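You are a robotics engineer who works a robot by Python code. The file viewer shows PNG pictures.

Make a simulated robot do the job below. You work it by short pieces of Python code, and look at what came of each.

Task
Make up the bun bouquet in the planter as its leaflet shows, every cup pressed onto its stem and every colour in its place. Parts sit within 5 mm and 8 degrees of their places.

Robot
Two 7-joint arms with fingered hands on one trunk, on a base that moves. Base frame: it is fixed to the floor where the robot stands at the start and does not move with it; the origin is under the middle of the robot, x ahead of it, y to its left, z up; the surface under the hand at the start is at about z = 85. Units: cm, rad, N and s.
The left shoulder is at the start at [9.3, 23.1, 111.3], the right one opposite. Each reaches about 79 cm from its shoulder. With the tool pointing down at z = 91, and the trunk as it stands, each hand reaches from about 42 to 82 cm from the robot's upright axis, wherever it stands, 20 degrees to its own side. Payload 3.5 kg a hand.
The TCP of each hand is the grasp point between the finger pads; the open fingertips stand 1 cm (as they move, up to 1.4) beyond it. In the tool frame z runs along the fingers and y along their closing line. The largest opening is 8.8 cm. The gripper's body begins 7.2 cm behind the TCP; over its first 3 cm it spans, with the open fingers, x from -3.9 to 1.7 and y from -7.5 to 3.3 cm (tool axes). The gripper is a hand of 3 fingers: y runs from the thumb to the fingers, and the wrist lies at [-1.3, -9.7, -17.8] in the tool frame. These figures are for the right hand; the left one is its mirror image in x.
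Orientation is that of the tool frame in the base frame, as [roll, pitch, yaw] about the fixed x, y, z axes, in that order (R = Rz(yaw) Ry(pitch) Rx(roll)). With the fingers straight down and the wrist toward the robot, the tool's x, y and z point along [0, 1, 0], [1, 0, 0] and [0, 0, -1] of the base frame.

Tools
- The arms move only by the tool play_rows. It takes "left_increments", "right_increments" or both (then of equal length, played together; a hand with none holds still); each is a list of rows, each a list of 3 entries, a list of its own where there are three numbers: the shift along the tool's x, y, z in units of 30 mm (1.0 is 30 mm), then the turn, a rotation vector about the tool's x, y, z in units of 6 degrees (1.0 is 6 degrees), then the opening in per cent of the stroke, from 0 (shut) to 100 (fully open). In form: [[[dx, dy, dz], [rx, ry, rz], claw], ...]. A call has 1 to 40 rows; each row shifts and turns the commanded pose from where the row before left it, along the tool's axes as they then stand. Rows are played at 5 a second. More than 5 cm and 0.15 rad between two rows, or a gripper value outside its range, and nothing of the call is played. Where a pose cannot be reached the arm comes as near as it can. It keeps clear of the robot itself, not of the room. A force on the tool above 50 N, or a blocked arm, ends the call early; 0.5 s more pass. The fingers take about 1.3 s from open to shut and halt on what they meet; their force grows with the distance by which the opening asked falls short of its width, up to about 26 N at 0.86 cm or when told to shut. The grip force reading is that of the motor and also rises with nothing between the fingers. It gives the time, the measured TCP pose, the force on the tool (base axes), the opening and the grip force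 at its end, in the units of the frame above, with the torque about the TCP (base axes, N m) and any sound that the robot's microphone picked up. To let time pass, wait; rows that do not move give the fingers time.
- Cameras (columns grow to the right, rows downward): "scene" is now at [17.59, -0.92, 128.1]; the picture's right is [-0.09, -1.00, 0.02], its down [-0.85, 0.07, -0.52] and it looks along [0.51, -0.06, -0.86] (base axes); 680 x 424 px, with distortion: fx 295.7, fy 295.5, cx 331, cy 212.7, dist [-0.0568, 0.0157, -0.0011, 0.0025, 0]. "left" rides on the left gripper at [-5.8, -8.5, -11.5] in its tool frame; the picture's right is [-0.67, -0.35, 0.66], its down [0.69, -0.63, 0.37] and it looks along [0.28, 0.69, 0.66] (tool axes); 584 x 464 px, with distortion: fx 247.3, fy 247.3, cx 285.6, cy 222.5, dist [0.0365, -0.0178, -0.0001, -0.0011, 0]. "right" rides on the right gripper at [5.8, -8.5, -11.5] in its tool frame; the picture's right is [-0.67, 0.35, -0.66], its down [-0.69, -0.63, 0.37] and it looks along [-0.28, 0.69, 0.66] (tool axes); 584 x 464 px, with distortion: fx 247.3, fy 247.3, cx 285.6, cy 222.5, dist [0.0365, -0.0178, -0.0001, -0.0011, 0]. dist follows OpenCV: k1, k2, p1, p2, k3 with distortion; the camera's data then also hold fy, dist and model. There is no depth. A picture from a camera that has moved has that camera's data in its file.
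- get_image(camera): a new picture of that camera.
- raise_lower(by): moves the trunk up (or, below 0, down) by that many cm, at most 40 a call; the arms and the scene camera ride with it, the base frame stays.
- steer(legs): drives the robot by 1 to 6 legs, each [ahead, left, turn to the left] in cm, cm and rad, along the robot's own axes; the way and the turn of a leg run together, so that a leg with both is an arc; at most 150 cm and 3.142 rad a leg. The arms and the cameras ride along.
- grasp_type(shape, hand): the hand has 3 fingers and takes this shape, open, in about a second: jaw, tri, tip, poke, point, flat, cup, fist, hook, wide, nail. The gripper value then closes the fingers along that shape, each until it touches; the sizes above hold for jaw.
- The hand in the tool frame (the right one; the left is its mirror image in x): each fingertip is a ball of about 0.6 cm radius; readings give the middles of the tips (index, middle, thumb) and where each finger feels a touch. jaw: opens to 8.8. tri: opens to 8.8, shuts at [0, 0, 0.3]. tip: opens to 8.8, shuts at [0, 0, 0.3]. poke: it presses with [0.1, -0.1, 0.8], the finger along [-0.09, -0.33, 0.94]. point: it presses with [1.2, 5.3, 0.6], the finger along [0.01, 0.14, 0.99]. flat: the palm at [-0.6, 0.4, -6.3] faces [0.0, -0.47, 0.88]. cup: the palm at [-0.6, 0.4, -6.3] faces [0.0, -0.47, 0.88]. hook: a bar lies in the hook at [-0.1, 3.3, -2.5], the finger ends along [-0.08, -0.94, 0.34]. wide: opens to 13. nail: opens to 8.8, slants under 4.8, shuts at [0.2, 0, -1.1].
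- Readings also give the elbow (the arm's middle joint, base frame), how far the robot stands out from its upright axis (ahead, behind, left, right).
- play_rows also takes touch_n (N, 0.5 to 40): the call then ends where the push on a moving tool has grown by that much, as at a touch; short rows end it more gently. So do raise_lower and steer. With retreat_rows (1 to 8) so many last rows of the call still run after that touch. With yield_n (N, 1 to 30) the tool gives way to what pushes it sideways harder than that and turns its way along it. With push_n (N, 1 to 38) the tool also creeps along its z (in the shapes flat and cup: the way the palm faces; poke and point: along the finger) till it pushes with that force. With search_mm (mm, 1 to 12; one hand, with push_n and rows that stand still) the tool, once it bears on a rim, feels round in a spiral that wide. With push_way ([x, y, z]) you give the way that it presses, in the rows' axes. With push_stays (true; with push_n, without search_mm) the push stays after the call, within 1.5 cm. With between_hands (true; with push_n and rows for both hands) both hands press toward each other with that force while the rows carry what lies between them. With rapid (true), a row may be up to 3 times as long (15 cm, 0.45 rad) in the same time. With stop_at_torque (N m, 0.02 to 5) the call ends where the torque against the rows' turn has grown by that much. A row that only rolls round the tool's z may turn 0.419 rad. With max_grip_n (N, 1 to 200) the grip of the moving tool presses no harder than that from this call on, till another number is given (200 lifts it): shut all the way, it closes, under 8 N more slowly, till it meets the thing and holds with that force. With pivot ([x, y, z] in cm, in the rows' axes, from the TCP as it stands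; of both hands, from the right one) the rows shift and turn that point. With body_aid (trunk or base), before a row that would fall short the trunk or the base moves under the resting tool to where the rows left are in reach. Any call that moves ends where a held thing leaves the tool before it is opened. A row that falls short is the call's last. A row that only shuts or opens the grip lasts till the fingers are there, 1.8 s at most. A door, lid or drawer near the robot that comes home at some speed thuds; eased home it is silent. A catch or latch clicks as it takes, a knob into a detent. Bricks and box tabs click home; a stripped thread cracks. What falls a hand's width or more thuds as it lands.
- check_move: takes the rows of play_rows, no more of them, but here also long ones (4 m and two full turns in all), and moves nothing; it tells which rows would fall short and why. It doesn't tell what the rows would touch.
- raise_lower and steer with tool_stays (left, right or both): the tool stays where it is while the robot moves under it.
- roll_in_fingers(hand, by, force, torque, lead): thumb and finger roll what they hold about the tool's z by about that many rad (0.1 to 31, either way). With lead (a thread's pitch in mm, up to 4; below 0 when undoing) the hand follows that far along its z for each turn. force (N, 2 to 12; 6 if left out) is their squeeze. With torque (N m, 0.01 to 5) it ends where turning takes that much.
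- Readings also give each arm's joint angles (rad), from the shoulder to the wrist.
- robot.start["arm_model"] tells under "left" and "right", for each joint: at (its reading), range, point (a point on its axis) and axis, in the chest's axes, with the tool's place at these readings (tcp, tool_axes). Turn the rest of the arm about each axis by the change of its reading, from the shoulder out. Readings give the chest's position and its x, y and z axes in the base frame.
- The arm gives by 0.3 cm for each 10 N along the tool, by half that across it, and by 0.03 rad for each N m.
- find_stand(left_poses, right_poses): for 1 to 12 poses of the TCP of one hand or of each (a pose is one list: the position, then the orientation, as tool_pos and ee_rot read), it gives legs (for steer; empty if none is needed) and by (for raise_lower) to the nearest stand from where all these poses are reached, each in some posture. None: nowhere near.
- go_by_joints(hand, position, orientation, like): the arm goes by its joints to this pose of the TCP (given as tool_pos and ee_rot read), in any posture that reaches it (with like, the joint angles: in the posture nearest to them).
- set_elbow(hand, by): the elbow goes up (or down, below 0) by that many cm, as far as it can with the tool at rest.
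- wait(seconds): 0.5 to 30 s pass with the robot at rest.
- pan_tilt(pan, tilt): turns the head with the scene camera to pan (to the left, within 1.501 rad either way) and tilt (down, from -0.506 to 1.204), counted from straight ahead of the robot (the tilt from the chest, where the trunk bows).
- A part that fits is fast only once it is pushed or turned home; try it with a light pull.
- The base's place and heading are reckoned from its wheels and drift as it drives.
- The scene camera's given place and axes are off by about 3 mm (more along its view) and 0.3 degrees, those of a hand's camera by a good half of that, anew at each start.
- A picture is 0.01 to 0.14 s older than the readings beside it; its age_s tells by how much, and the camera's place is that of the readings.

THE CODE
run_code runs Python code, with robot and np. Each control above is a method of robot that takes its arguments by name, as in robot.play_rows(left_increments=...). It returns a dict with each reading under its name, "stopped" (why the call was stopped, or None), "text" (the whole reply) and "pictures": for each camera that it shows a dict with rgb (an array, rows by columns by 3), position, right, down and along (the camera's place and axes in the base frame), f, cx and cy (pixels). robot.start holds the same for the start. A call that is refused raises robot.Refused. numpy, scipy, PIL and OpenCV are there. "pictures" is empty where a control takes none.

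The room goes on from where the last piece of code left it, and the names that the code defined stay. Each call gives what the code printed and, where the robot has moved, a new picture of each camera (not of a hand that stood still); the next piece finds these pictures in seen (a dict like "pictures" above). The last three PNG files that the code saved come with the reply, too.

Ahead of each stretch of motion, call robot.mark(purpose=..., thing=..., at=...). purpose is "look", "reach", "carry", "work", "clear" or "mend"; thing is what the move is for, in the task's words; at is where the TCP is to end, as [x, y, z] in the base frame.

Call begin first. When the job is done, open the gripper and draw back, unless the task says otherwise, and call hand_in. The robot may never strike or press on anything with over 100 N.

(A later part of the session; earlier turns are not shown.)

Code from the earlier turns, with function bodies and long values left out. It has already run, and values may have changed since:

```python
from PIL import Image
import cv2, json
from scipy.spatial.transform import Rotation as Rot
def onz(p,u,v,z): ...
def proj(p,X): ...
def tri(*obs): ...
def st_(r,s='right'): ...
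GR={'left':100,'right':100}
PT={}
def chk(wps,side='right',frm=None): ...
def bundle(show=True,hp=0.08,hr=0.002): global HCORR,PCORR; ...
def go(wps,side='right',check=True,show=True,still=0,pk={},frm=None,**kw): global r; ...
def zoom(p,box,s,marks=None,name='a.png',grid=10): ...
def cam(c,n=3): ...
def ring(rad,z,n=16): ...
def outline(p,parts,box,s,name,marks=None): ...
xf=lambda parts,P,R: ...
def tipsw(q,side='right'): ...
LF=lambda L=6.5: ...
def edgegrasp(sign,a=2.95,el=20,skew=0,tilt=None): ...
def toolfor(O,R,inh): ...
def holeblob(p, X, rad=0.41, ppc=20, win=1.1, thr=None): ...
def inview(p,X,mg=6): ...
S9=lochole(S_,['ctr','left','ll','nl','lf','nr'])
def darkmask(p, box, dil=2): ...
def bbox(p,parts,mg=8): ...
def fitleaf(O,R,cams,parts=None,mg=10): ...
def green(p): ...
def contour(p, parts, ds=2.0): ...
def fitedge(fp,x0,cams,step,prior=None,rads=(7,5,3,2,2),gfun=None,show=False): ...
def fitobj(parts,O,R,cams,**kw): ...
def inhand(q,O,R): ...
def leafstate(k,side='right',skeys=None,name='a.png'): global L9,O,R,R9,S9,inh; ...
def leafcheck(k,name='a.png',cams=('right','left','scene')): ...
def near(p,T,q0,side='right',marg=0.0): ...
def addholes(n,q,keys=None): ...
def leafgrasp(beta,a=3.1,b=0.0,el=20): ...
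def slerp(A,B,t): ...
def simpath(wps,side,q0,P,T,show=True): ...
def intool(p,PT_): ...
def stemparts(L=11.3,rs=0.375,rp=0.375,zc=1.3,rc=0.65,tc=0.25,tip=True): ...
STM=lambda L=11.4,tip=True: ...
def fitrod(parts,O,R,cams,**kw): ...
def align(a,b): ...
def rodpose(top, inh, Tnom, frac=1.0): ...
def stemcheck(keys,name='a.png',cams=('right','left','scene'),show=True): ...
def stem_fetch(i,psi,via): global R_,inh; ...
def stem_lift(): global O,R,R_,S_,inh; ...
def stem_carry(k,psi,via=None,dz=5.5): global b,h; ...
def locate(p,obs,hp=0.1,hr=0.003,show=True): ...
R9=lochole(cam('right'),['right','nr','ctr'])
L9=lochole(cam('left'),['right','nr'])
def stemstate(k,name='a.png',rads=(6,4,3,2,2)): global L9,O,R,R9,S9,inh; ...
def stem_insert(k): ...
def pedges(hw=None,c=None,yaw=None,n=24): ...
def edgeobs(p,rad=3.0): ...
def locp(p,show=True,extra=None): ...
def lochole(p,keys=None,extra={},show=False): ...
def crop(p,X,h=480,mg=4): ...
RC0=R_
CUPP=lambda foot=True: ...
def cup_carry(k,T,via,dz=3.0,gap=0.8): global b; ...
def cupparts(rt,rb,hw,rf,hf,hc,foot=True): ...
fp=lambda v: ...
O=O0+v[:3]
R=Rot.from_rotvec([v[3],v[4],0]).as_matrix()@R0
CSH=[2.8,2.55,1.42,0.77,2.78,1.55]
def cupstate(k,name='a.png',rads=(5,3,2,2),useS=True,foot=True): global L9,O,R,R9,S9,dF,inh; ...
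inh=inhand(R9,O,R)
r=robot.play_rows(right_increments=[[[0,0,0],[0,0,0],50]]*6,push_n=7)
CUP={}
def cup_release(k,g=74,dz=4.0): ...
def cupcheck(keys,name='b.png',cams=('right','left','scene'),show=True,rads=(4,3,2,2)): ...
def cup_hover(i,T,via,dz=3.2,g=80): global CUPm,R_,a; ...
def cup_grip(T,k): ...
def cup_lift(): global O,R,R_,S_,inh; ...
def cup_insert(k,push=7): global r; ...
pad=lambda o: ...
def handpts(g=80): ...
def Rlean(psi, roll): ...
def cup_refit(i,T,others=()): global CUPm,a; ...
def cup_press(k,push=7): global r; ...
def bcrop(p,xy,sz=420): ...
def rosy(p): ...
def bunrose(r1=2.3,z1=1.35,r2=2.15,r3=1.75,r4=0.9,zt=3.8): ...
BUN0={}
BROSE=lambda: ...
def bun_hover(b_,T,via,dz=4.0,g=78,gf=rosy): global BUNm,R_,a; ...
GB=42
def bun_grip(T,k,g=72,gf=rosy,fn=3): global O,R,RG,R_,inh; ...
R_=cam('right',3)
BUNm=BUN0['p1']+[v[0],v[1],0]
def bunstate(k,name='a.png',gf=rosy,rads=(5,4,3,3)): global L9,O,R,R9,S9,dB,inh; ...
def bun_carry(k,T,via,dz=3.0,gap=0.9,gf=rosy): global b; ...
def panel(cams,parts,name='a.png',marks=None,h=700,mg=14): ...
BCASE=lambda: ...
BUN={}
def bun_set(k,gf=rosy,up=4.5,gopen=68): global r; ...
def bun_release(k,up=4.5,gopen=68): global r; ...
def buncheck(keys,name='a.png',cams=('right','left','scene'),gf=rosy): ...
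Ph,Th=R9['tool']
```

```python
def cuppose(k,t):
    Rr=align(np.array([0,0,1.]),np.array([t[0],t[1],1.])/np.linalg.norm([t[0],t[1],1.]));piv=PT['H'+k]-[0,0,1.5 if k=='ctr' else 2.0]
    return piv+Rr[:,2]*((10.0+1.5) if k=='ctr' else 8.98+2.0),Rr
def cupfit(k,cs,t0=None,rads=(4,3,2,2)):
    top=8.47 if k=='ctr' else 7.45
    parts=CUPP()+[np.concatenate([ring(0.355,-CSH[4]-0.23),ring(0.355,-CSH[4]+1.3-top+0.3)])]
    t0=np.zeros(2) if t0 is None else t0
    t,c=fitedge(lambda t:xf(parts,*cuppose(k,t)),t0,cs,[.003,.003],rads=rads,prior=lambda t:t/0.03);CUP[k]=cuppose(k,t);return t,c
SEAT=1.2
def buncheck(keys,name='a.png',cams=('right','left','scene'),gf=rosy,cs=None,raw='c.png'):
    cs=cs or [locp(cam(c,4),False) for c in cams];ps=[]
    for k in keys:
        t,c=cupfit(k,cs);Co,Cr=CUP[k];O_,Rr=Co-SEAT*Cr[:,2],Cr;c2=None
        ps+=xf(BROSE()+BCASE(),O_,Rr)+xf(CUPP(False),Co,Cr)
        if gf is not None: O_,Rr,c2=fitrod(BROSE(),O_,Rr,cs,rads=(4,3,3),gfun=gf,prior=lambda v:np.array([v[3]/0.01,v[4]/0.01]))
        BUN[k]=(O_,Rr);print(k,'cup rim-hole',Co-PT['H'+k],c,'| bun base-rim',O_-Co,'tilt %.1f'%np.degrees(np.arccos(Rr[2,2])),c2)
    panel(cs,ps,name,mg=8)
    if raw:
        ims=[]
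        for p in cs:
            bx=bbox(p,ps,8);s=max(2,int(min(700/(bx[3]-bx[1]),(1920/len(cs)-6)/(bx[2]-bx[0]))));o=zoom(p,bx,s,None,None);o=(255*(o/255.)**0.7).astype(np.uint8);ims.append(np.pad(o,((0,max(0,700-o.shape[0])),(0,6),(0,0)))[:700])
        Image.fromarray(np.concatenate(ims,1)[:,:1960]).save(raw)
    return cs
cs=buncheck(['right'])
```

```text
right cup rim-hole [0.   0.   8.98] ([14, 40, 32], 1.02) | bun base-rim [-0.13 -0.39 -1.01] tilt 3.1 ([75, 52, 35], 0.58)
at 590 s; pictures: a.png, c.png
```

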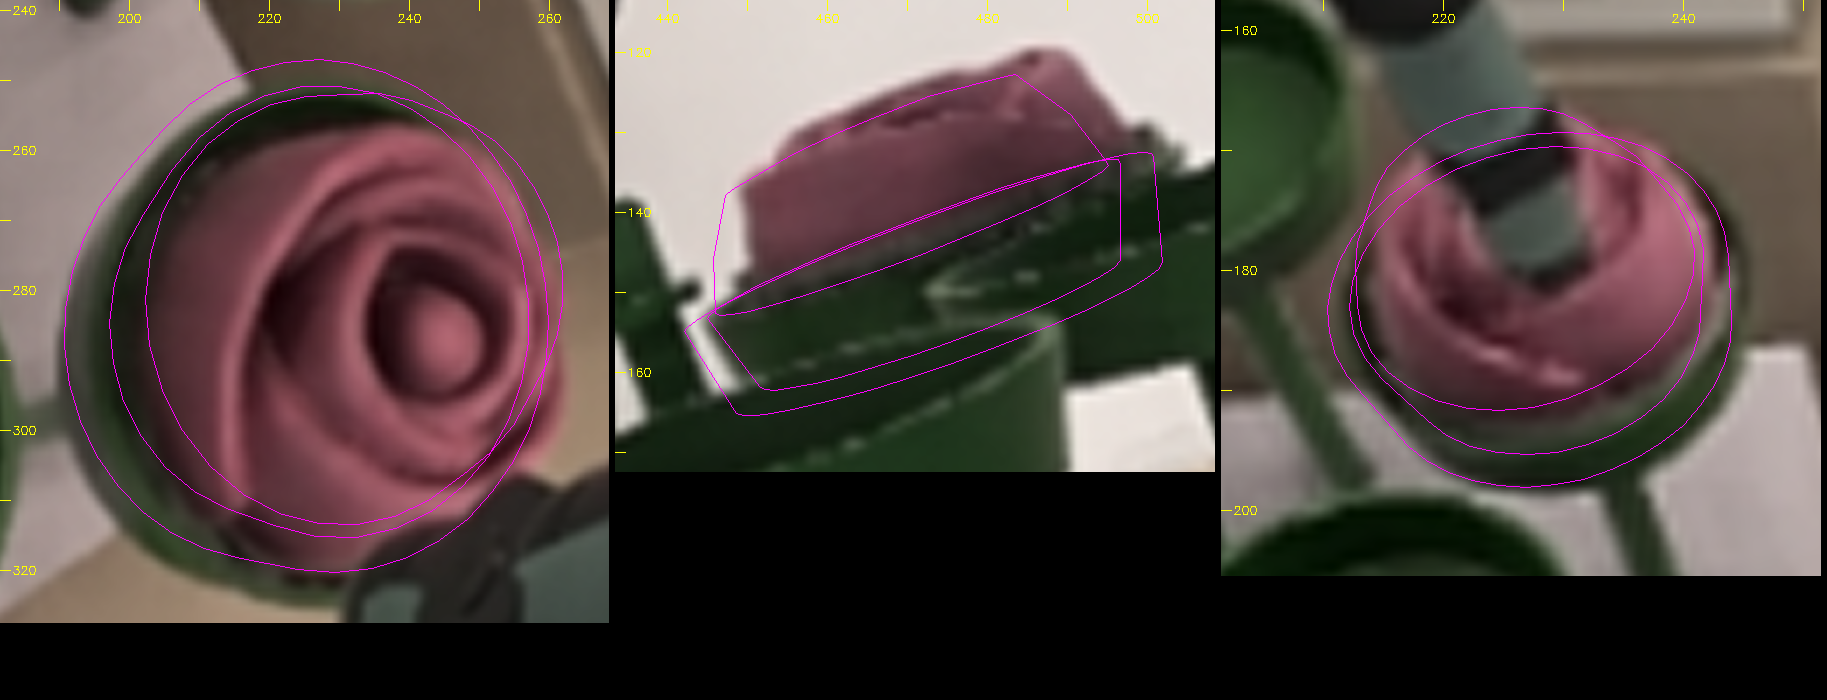

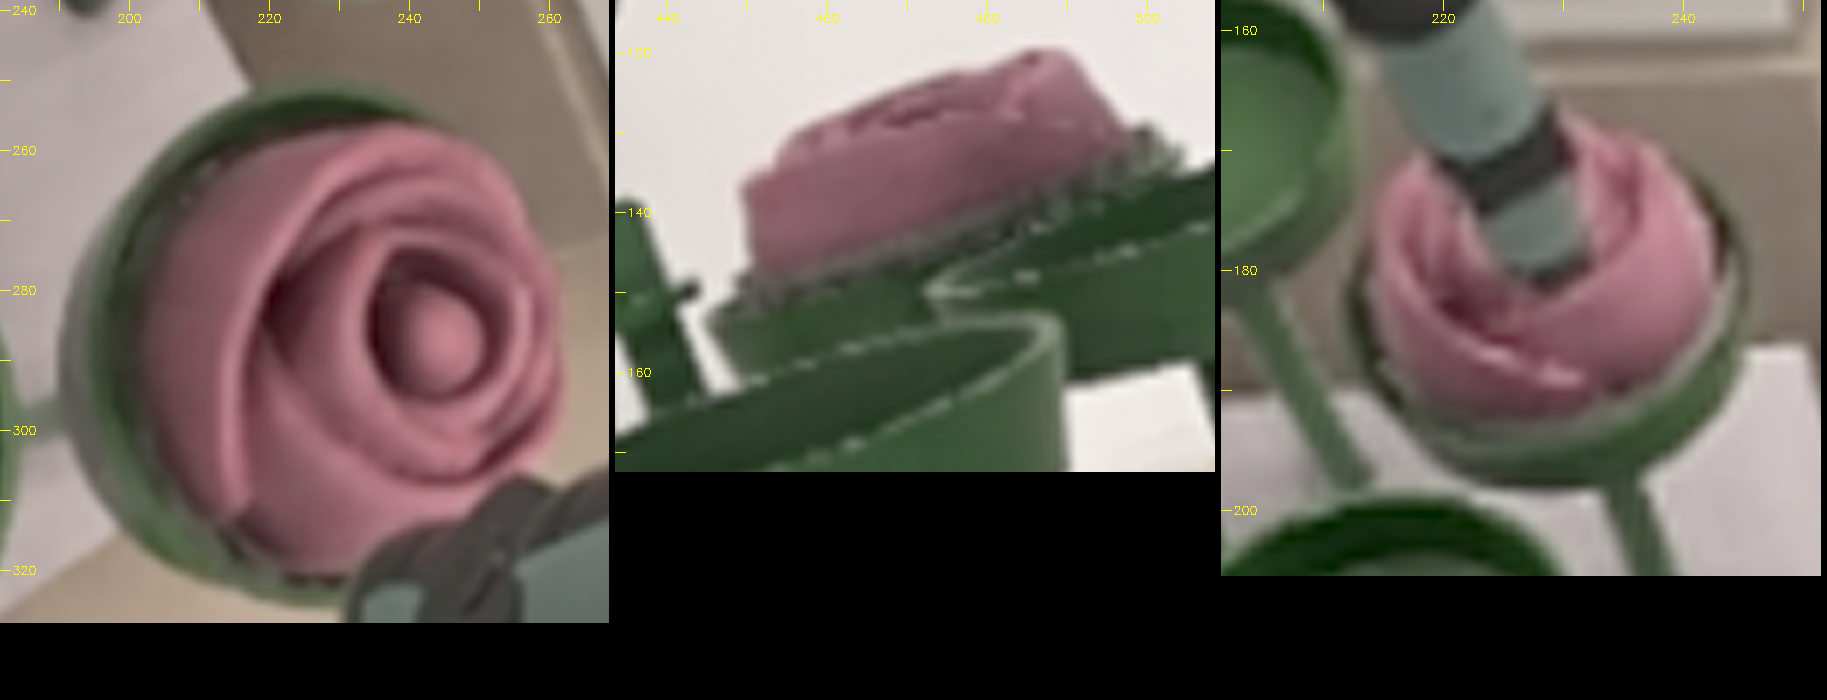

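```python
def cuppose(k,t):
    Rr=Rot.from_rotvec([-t[1],t[0],0]).as_matrix();dp=1.5 if k=='ctr' else 2.0;piv=PT['H'+k]-[0,0,dp]
    return piv+Rr[:,2]*((10.0 if k=='ctr' else 8.98)+dp),Rr
SEAT=1.02
cs=buncheck(['right'],cs=cs,raw=None)
for k_ in ('far','left','nl','nr'):
    t,c=cupfit(k_,cs);print(k_,np.degrees(t),CUP[k_][0]-PT['H'+k_],c)
```

```text
right cup rim-hole [-0.16 -0.29  8.97] ([62, 50, 34], 0.37) | bun base-rim [ 0.06 -0.08 -1.  ] tilt 4.7 ([73, 52, 33], 0.55)
far [-1.15  0.9 ] [-0.22  0.17  8.98] ([88, 70, 56], 0.24)
left [ 0.59 -0.59] [ 0.11 -0.11  8.98] ([130, 75, 50], 0.35)
nl [-1.7   0.25] [-0.32  0.05  8.98] ([98, 97, 57], 0.36)
nr [ 0.48 -0.92] [ 0.09 -0.18  8.98] ([134, 104, 63], 0.3)
at 590 s; pictures: a.png
```

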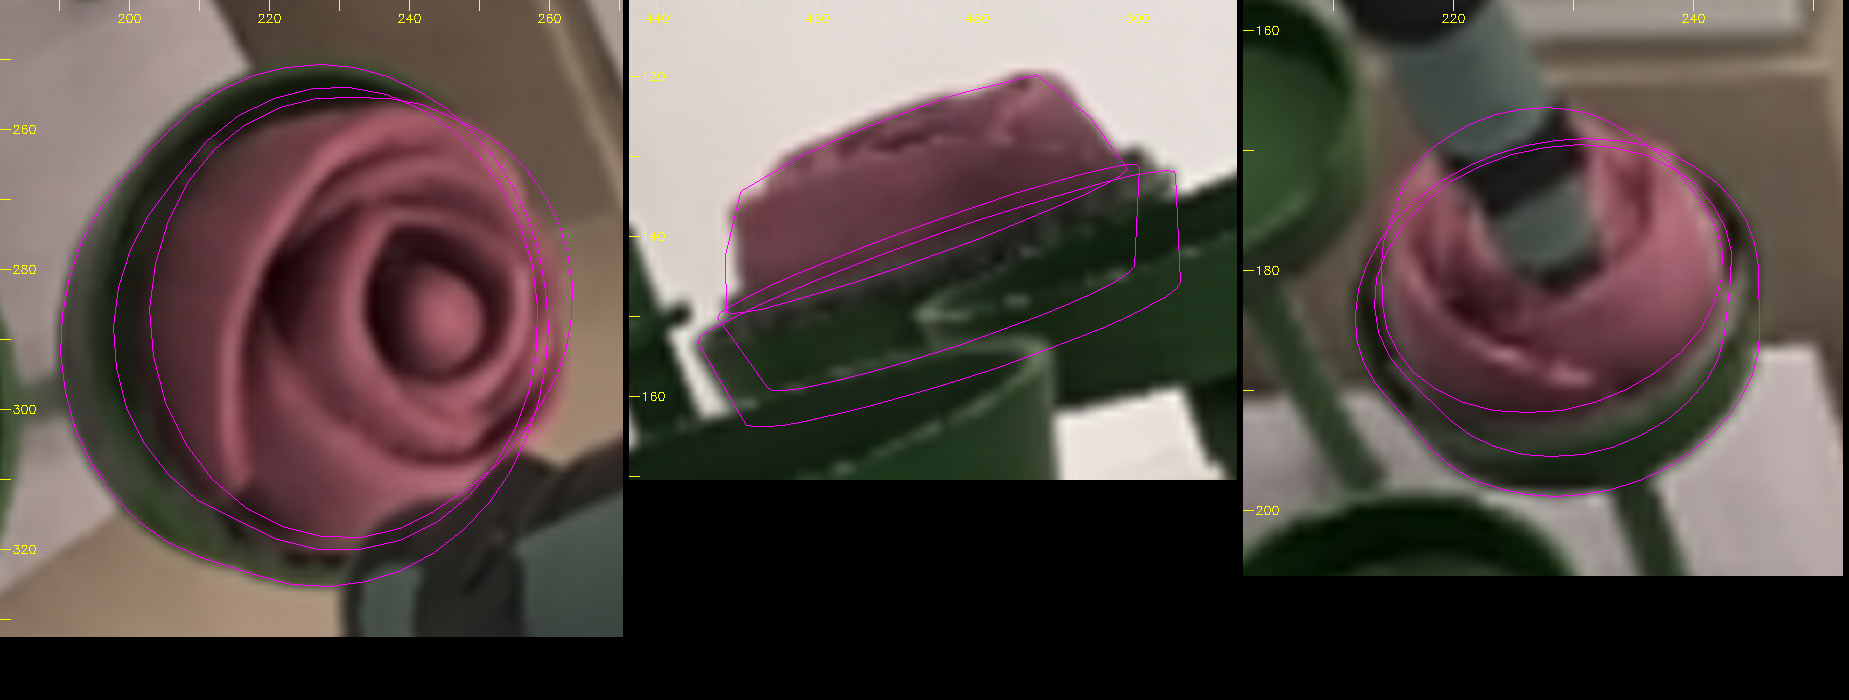

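```python
Rw=cam('right',4);Sw=locp(cam('scene',4),False)
cams=[PCORR['s0'],Sw,RC0,Rw,PCORR['r7'],PCORR['r5']]
obs=[(PCORR['s0'],338,118.5),(RC0,276,118.5)]
print(tri(*obs))
def whit(p):
    a=p['rgb'].astype(float);br=cv2.GaussianBlur((a[...,2]+3)/(a[...,0]+3),(0,0),0.7)
    c=proj(p,np.array([59.5,-11.5,85.5]));u,v=int(c[0]),int(c[1]);ref=np.median(br[max(0,v-3):v+4,max(0,u-3):u+4])
    return np.clip((br-ref-0.02)/0.04,0,1)
X0=np.array([63.6,-7.6,85.48])
v,c=fitedge(lambda v:xf(BROSE()+BCASE(),X0+[v[0],v[1],0],np.eye(3)),[0,0],cams,[.03,.03],rads=(5,4,3,2),gfun=whit);print(v,c)
BUN0['w']=X0+[v[0],v[1],0];print(BUN0['w'])
panel(cams[:3],xf(BROSE()+BCASE(),BUN0['w'],np.eye(3)),'a.png',mg=10,h=500);panel(cams[3:],xf(BROSE()+BCASE(),BUN0['w'],np.eye(3)),'b.png',mg=10,h=500)
```

```text
(array([64.69, -7.98, 86.66]), [0.09, 0.09])
[ 0.96 -0.34] ([9, 4, 25, 6, 0, 8], 0.44)
[64.56 -7.94 85.48]
at 593 s; pictures: a.png, b.png
```

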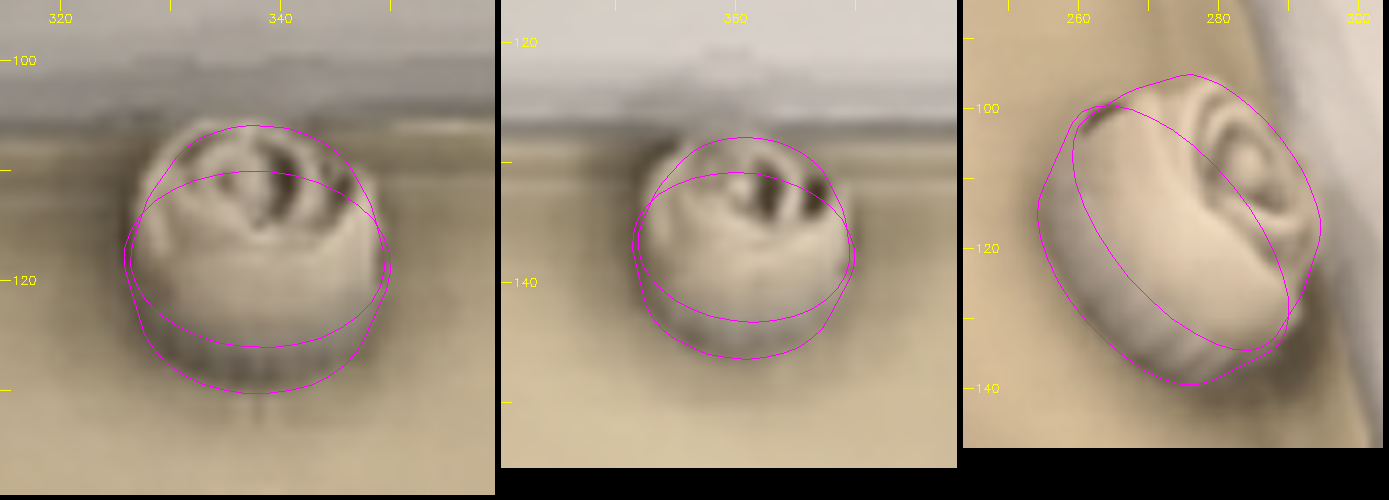

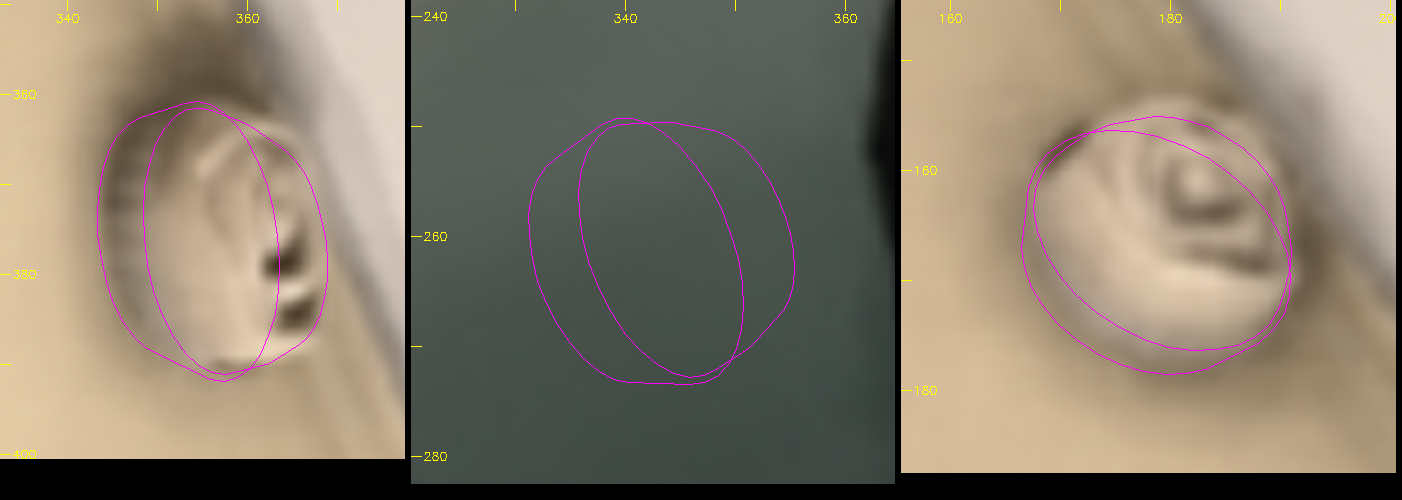

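```python
Tw=Rlean(87,12);X=handpts(76)@Tw.T;print('xmax',BUN0['w'][0]+X[:,0].max())
P,T=st_(r)
via=[(np.array([42,9,108.]),Rlean(45,4),74),(np.array([58,-6,99.]),Tw,76)]
print(chk(via+[(BUN0['w']+[0,0,8],Tw,76),(BUN0['w']+[0,0,1.2],Tw,76),(BUN0['w']+[-4,2,10],Tw,76),(np.array([43,8,108.]),Rlean(92,12),50),(CUP['far'][0]+[0,0,6],Rlean(97,12),50),(CUP['far'][0]+[0,0,0.8],Rlean(97,12),50)]))
bun_hover('w',Tw,via,g=76,gf=None)
```

```text
xmax 67.05021716183452
every row is in reach
t 598.4 | tool_pos=[64.11, -8.29, 90.47] ee_rot=[-3.14, 0.212, 3.082] force=[0.1, 0.1, 0.1] wrist_torque=[-0.04, 0.03, 0.02] opening=6.59 finger_force=0.0 joint angles=[1.037, 0.73, -0.698, 0.768, 2.009, -1.283, -1.012] elbow=[33.48, -25.64, 112.1]
   ! right joints allow a turn about the tool's z of: [3.142, -0.175]
at 599 s; pictures: scene, right, c.png
```

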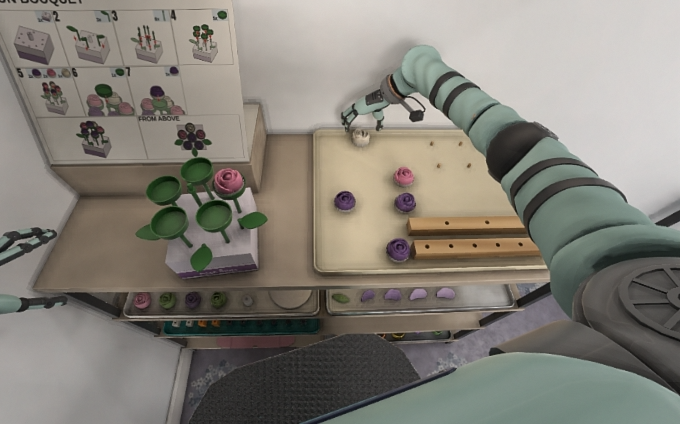

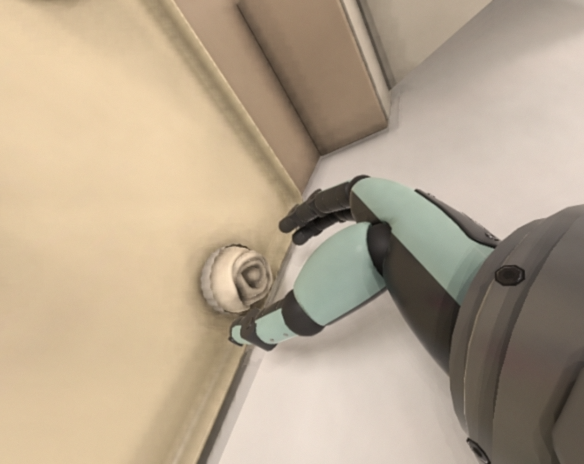

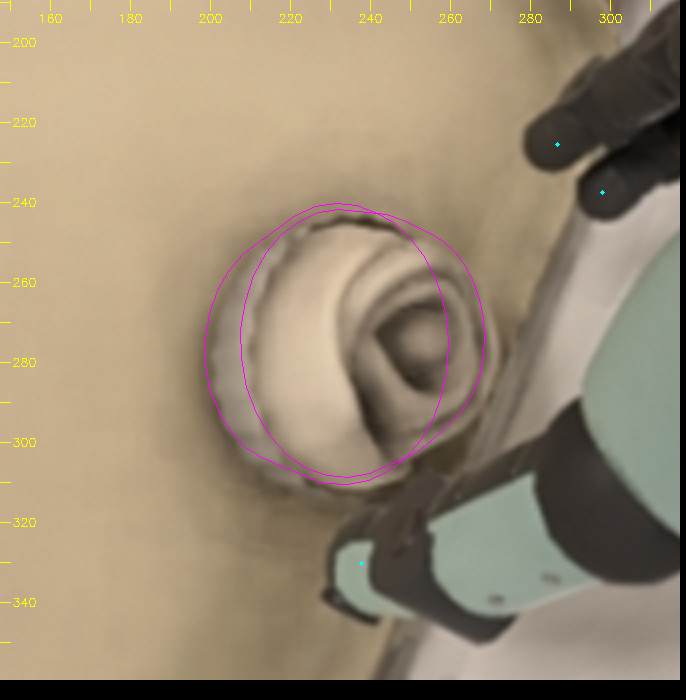

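```python
c0=proj(R_,BUNm+[0,0,1.27]);BUNm=onz(R_,c0[0]+1.8,c0[1]+2.0,BUNm[2]+1.27)-[0,0,1.27];print(BUNm-BUN0['w'],R_['tool'][0])
bx=(185,225,290,330);Image.fromarray(np.concatenate([outline(R_,xf(BROSE()+BCASE(),BUNm,np.eye(3)),bx,8,None),zoom(R_,bx,8,None,None)],1)).save('a.png')
```

```text
[ 0.22 -0.01  0.  ] [64.28 -8.22 90.66]
at 599 s; pictures: a.png
```

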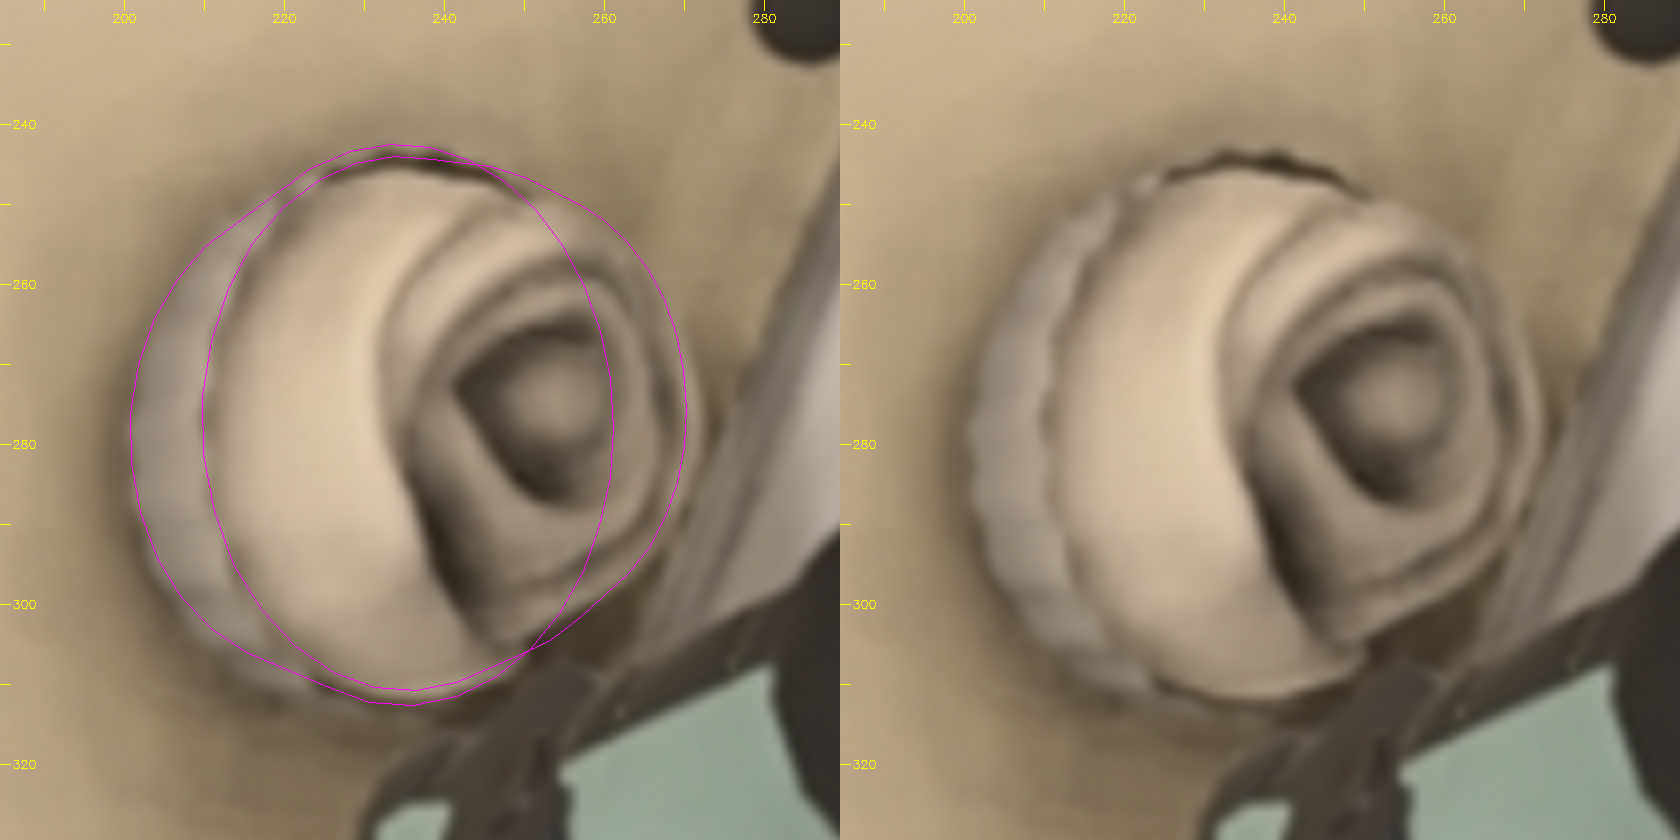

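```python
GH=1.0;k='far'
a=BUNm+[0,0,GH]-Tw@[-0.15,0,0.3]
bun_grip(Tw,k,g=72,gf=None,fn=3.5)
```

```text
t 604.8 | tool_pos=[64.55, -7.81, 86.79] ee_rot=[-3.14, 0.21, 3.09] force=[-0.7, -1.0, 0.9] wrist_torque=[0.02, 0.04, -0.02] opening=4.39 finger_force=3.5 joint angles=[1.059, 0.62, -0.67, 0.546, 2.005, -1.26, -1.183] elbow=[33.8, -22.65, 111.08]
    right_touch: [[0.4, 2.31, 0.36], [-0.94, 2.23, 0.36], [-0.14, -2.45, 0.28]]
   ! right joints allow a turn about the tool's z of: [0.698, 0.0]
   tips [[0.51, 2.68, 0.39], [-0.9, 2.8, 0.29], [0.05, -2.99, 0.24]]
t 606.1 | tool_pos=[64.57, -7.78, 89.73] ee_rot=[-3.138, 0.21, 3.09] force=[0.9, 0.1, 0.0] wrist_torque=[0.02, -0.02, 0.02] opening=4.28 finger_force=3.5 joint angles=[1.051, 0.688, -0.674, 0.689, 2.0, -1.295, -1.061] elbow=[33.69, -24.5, 111.91]
    right_touch: [[0.39, 2.21, 0.33], [-0.89, 2.2, 0.31], [-0.12, -2.5, 0.34]]
   ! right joints allow a turn about the tool's z of: [2.967, -0.175]
in hand [0.06 0.   1.28] [-0.21 -0.   -0.98] None tips [[0.66, 2.59, 0.34], [-0.9, 2.79, 0.38], [0.05, -2.99, 0.24]]
at 607 s; pictures: scene, right, b.png
```

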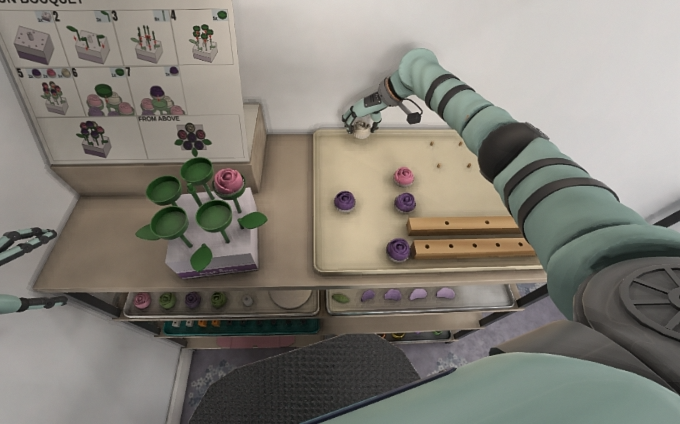

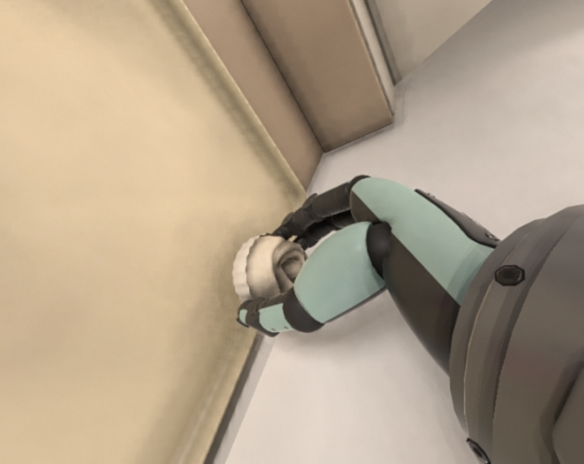

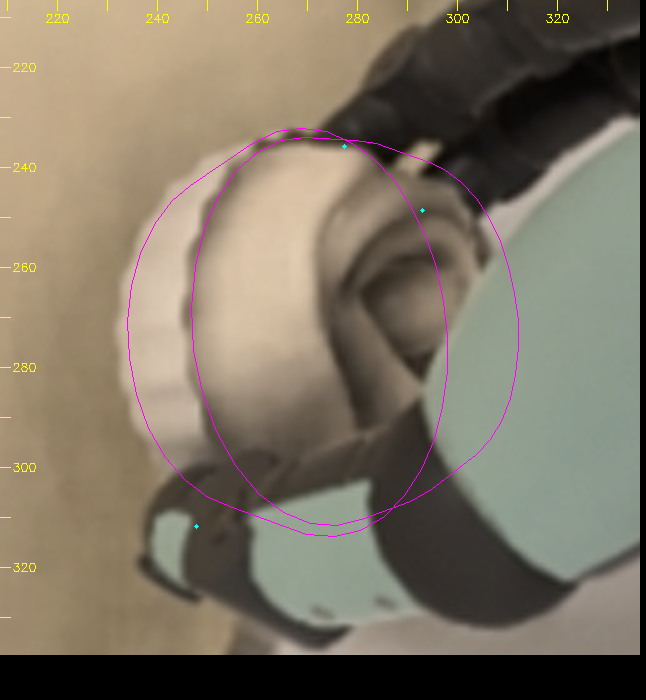

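```python
inh=(inh[0]+[0.08,0.03,0],inh[1])
P,T=st_(r)
bun_carry('far',Rlean(97,12),[(P+[-4,1,6],T,GB),(np.array([43,7,108.]),Rlean(93,12),GB)],dz=3.6,gf=None)
```

```text
t 614.0 | tool_pos=[40.37, 24.91, 104.28] ee_rot=[3.141, 0.215, -3.024] force=[0.1, -0.9, -0.5] wrist_torque=[-0.02, 0.02, -0.01] opening=4.28 finger_force=3.5 joint angles=[1.398, 0.447, -1.04, 1.529, 1.616, -1.271, 0.171] elbow=[35.63, -13.51, 117.51]
    right_touch: [[0.26, 2.13, 0.25], [-0.77, 2.21, 0.28], [-0.18, -2.49, 0.27]]
   ! right joints allow a turn about the tool's z of: [1.92, -1.396]
base-rim [-0.14  0.17  0.82] axis [-0.   -0.01] None marks [0, 6, 2, 4] [10, 3, 8, 8] [2, 3, 1, 5] in hand [0.14 0.03 1.28] [-0.21 -0.   -0.98] tips over rim [1.7  2.02 1.84]
at 616 s; pictures: scene, right, a.png
```

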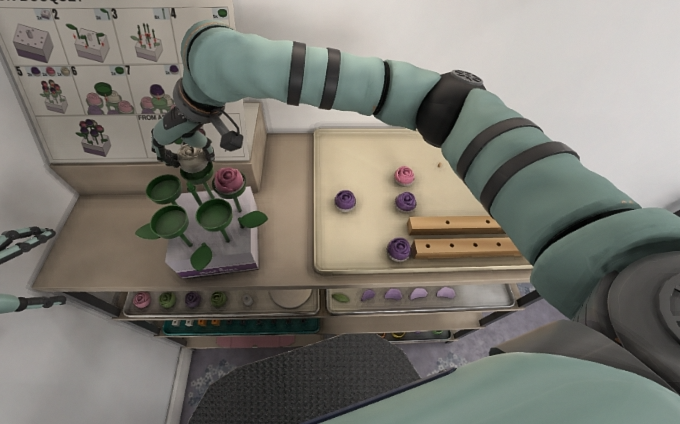

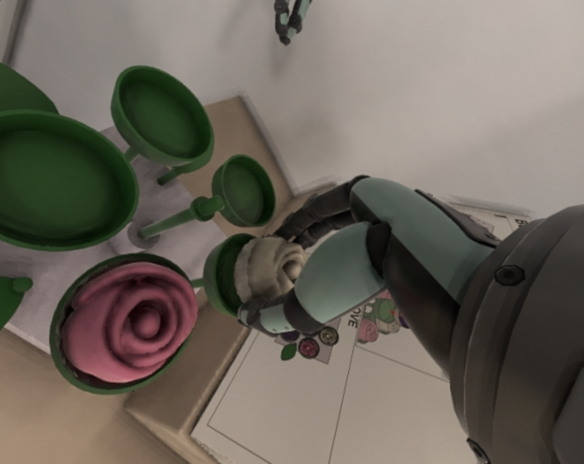

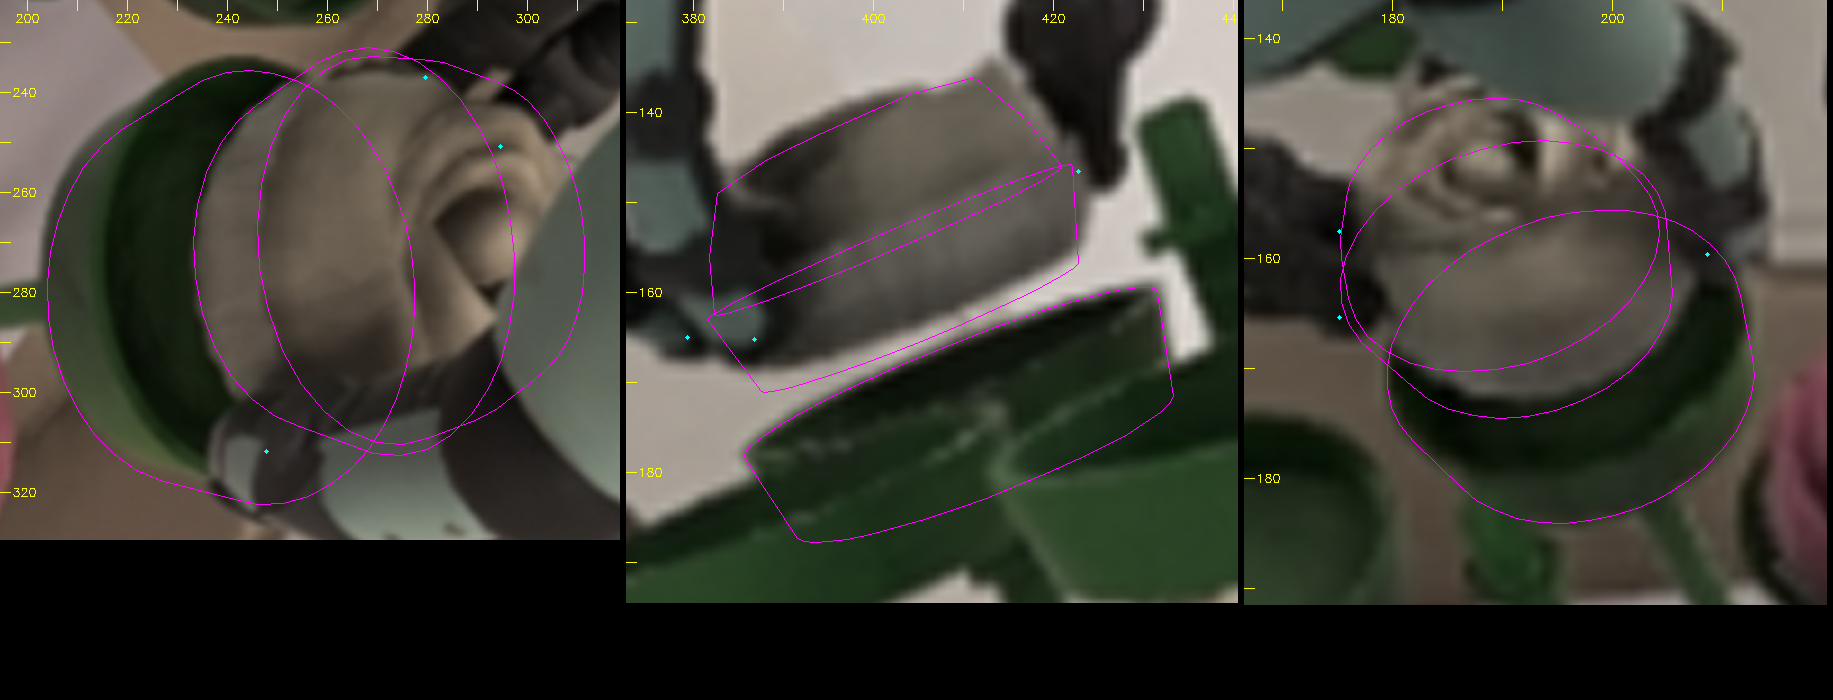

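```python
def locc(p,keys,show=True):
    # correct a hand picture's pose on the cups' outlines (cups known from the still cameras)
    ps=sum([xf(CUPP(False),*CUP[j]) for j in keys if inview(p,CUP[j][0],-20)],[]);c0=np.array(p['position'])
    fp=lambda v:[(X-c0)@Rot.from_rotvec(v[3:]).as_matrix().T+c0+v[:3] for X in ps]
    v,c=fitedge(fp,np.zeros(6),[p],[.03]*3+[.001]*3,rads=(5,4,3,2,2),prior=lambda v:np.concatenate([v[:3]/0.1,v[3:]/0.002]))
    A=Rot.from_rotvec(v[3:]).as_matrix().T;q=dict(p);mv=lambda X:c0+A@(X-c0-v[:3])
    q.update(position=mv(c0),right=A@p['right'],down=A@p['down'],along=A@p['along']);q['tool']=(mv(p['tool'][0]),A@p['tool'][1])
    if show: print('locc',v[:3],np.degrees(v[3:]),c)
    return q
EMPTY=['far','left','nl','nr']
def bunstate(k,name='a.png',gf=rosy,rads=(5,4,3,3)):
    global R9,L9,S9,O,R,inh,dB
    L9=locp(cam('left'),False);S9=locp(cam('scene'),False);R9=locc(locp(cam('right'),False),EMPTY)
    Ph,Th=R9['tool'];cams=[R9,L9,S9];O,R=Ph+Th@inh[0],Th@inh[1];c=None
    if gf is not None:
        O,R,c=fitrod(BROSE(),O,R,cams,rads=rads,gfun=gf,prior=lambda v:np.array([v[0]/0.05,v[1]/0.05,v[2]/0.04,v[3]/0.005,v[4]/0.005]))
    Co,Cr=CUP[k];dB=O-Co
    print('base-rim',dB,'base-hole',(O-PT['H'+k])[:2],'axis',R[:2,2],c,'marks',R9['n'],L9['n'],S9['n'],'tips over rim',tipsw(R9)[:,2]-Co[2])
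    panel(cams,xf(BROSE()+BCASE(),O,R)+xf(CUPP(False),Co,Cr),name,mg=8,marks=[(tipsw(R9),(0,255,255))])
for k_ in EMPTY:
    t,c=cupfit(k_,[L9,S9]);print(k_,CUP[k_][0]-PT['H'+k_],c)
bunstate('far',gf=None)
```

```text
far [-0.24  0.14  8.98] ([72, 40], 0.17)
left [ 0.17 -0.12  8.98] ([78, 52], 0.18)
nl [-0.29  0.03  8.98] ([98, 57], 0.19)
nr [ 0.12 -0.19  8.98] ([113, 63], 0.33)
locc [0.2  0.48 0.02] [-1.11  0.77  0.66] ([399], 0.27)
base-rim [-0.06 -0.14  1.08] base-hole [-0.29  0.  ] axis [-0.02 -0.02] None marks [0, 6, 2, 4] [10, 4, 7, 8] [2, 3, 1, 5] tips over rim [2.   2.34 2.05]
at 619 s; pictures: a.png
```

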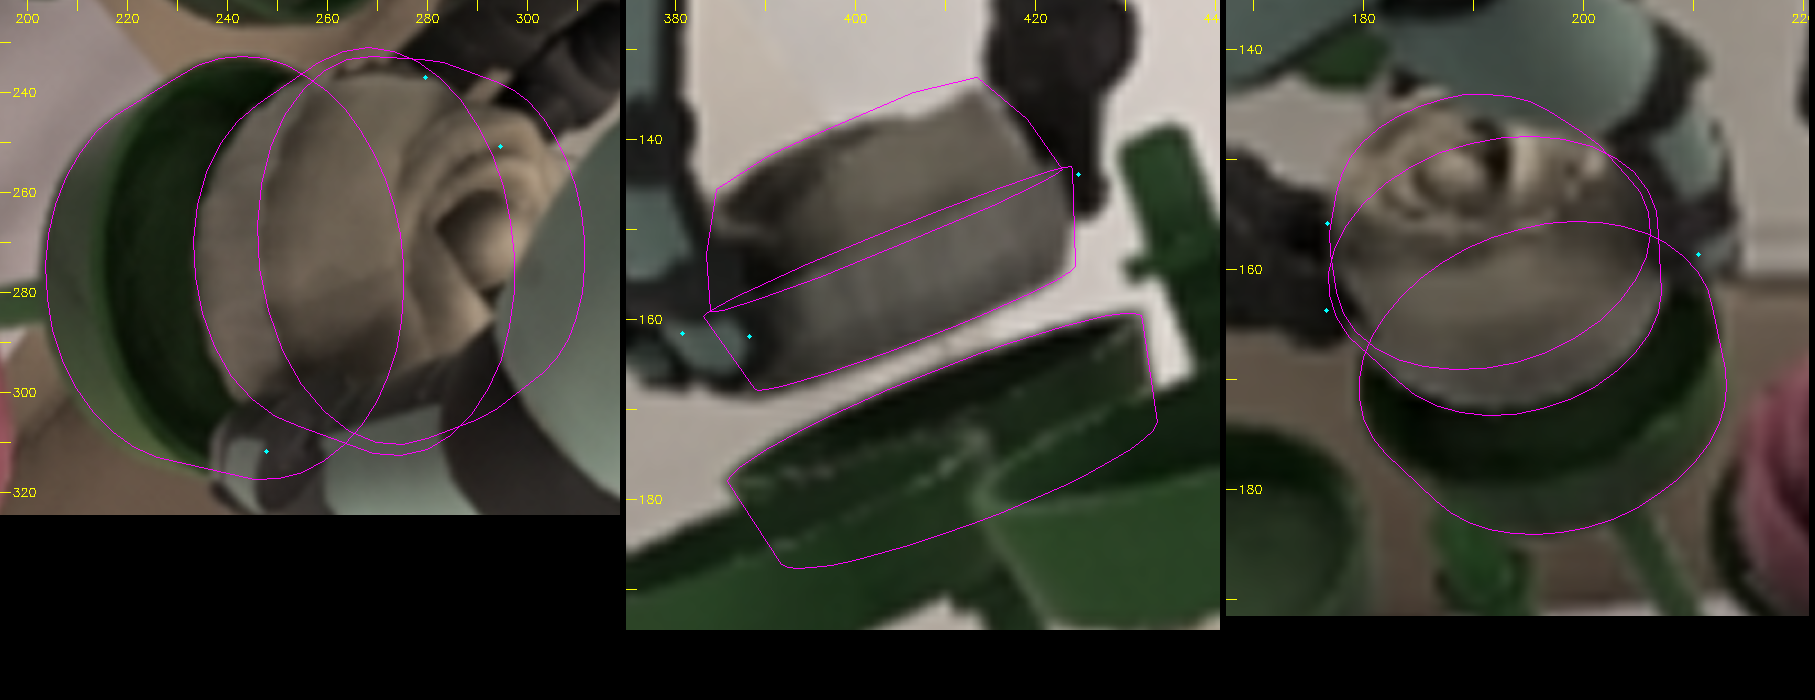

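```python
def bun_set(k,gf=rosy,up=4.5,gopen=68):
    global r
    aim=-0.4*(CUP[k][0]-PT['H'+k])[:2]
    Ph,Th=R9['tool'];dz=min(tipsw(R9)[:,2].mean()-0.08-CUP[k][0][2]-0.66,dB[2]+0.35);e=dB[:2]-aim
    p1=Ph-[e[0],e[1],0.4]
    go([(p1,Th,GB),(p1-[0,0,dz-0.4],Th,GB)],frm=R9['tool'],pk=dict(vmax=0.33,ease=False,rnd=0),check=False,touch_n=2.2)
    bunstate(k,'b.png',gf=gf)
    if dB[2]>0.2 or np.hypot(*dB[:2])>0.25: print('NOT IN');return False
    return bun_release(k,up,gopen)
if bun_set('far',gf=None):
    EMPTY.remove('far');cs=[locc(locp(cam('right',4),False),EMPTY),locp(cam('left',4),False),locp(cam('scene',4),False)];buncheck(['far'],gf=None,cs=cs)
```

```text
t 622.8 | tool_pos=[40.42, 25.14, 103.06] ee_rot=[3.141, 0.211, -3.025] force=[0.1, 0.6, 0.1] wrist_torque=[0.0, -0.04, -0.04] opening=4.25 finger_force=3.6 joint angles=[1.377, 0.435, -1.049, 1.515, 1.592, -1.251, 0.154] elbow=[35.55, -13.03, 117.02]
    right_touch: [[0.27, 2.15, 0.25], [-0.88, 2.16, 0.29], [-0.15, -2.5, 0.22]]
   ! right joints allow a turn about the tool's z of: [1.92, -1.396]
locc [0.33 0.22 0.37] [-1.14  0.82  0.65] ([430], 0.26)
base-rim [ 0.08  0.01 -0.13] base-hole [-0.16  0.15] axis [-0.02 -0.02] None marks [0, 8, 2, 4] [10, 4, 6, 9] [2, 3, 1, 5] tips over rim [0.79 1.08 0.82]
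[]
locc [0.33 0.5  0.37] [-1.52  0.62  0.52] ([308], 0.26)
far cup rim-hole [-0.09  0.11  8.98] ([85, 61, 40], 0.34) | bun base-rim [ 0.01 -0.01 -1.02] tilt 0.8 None
at 630 s; pictures: scene, right, b.png, a.png, c.png
```

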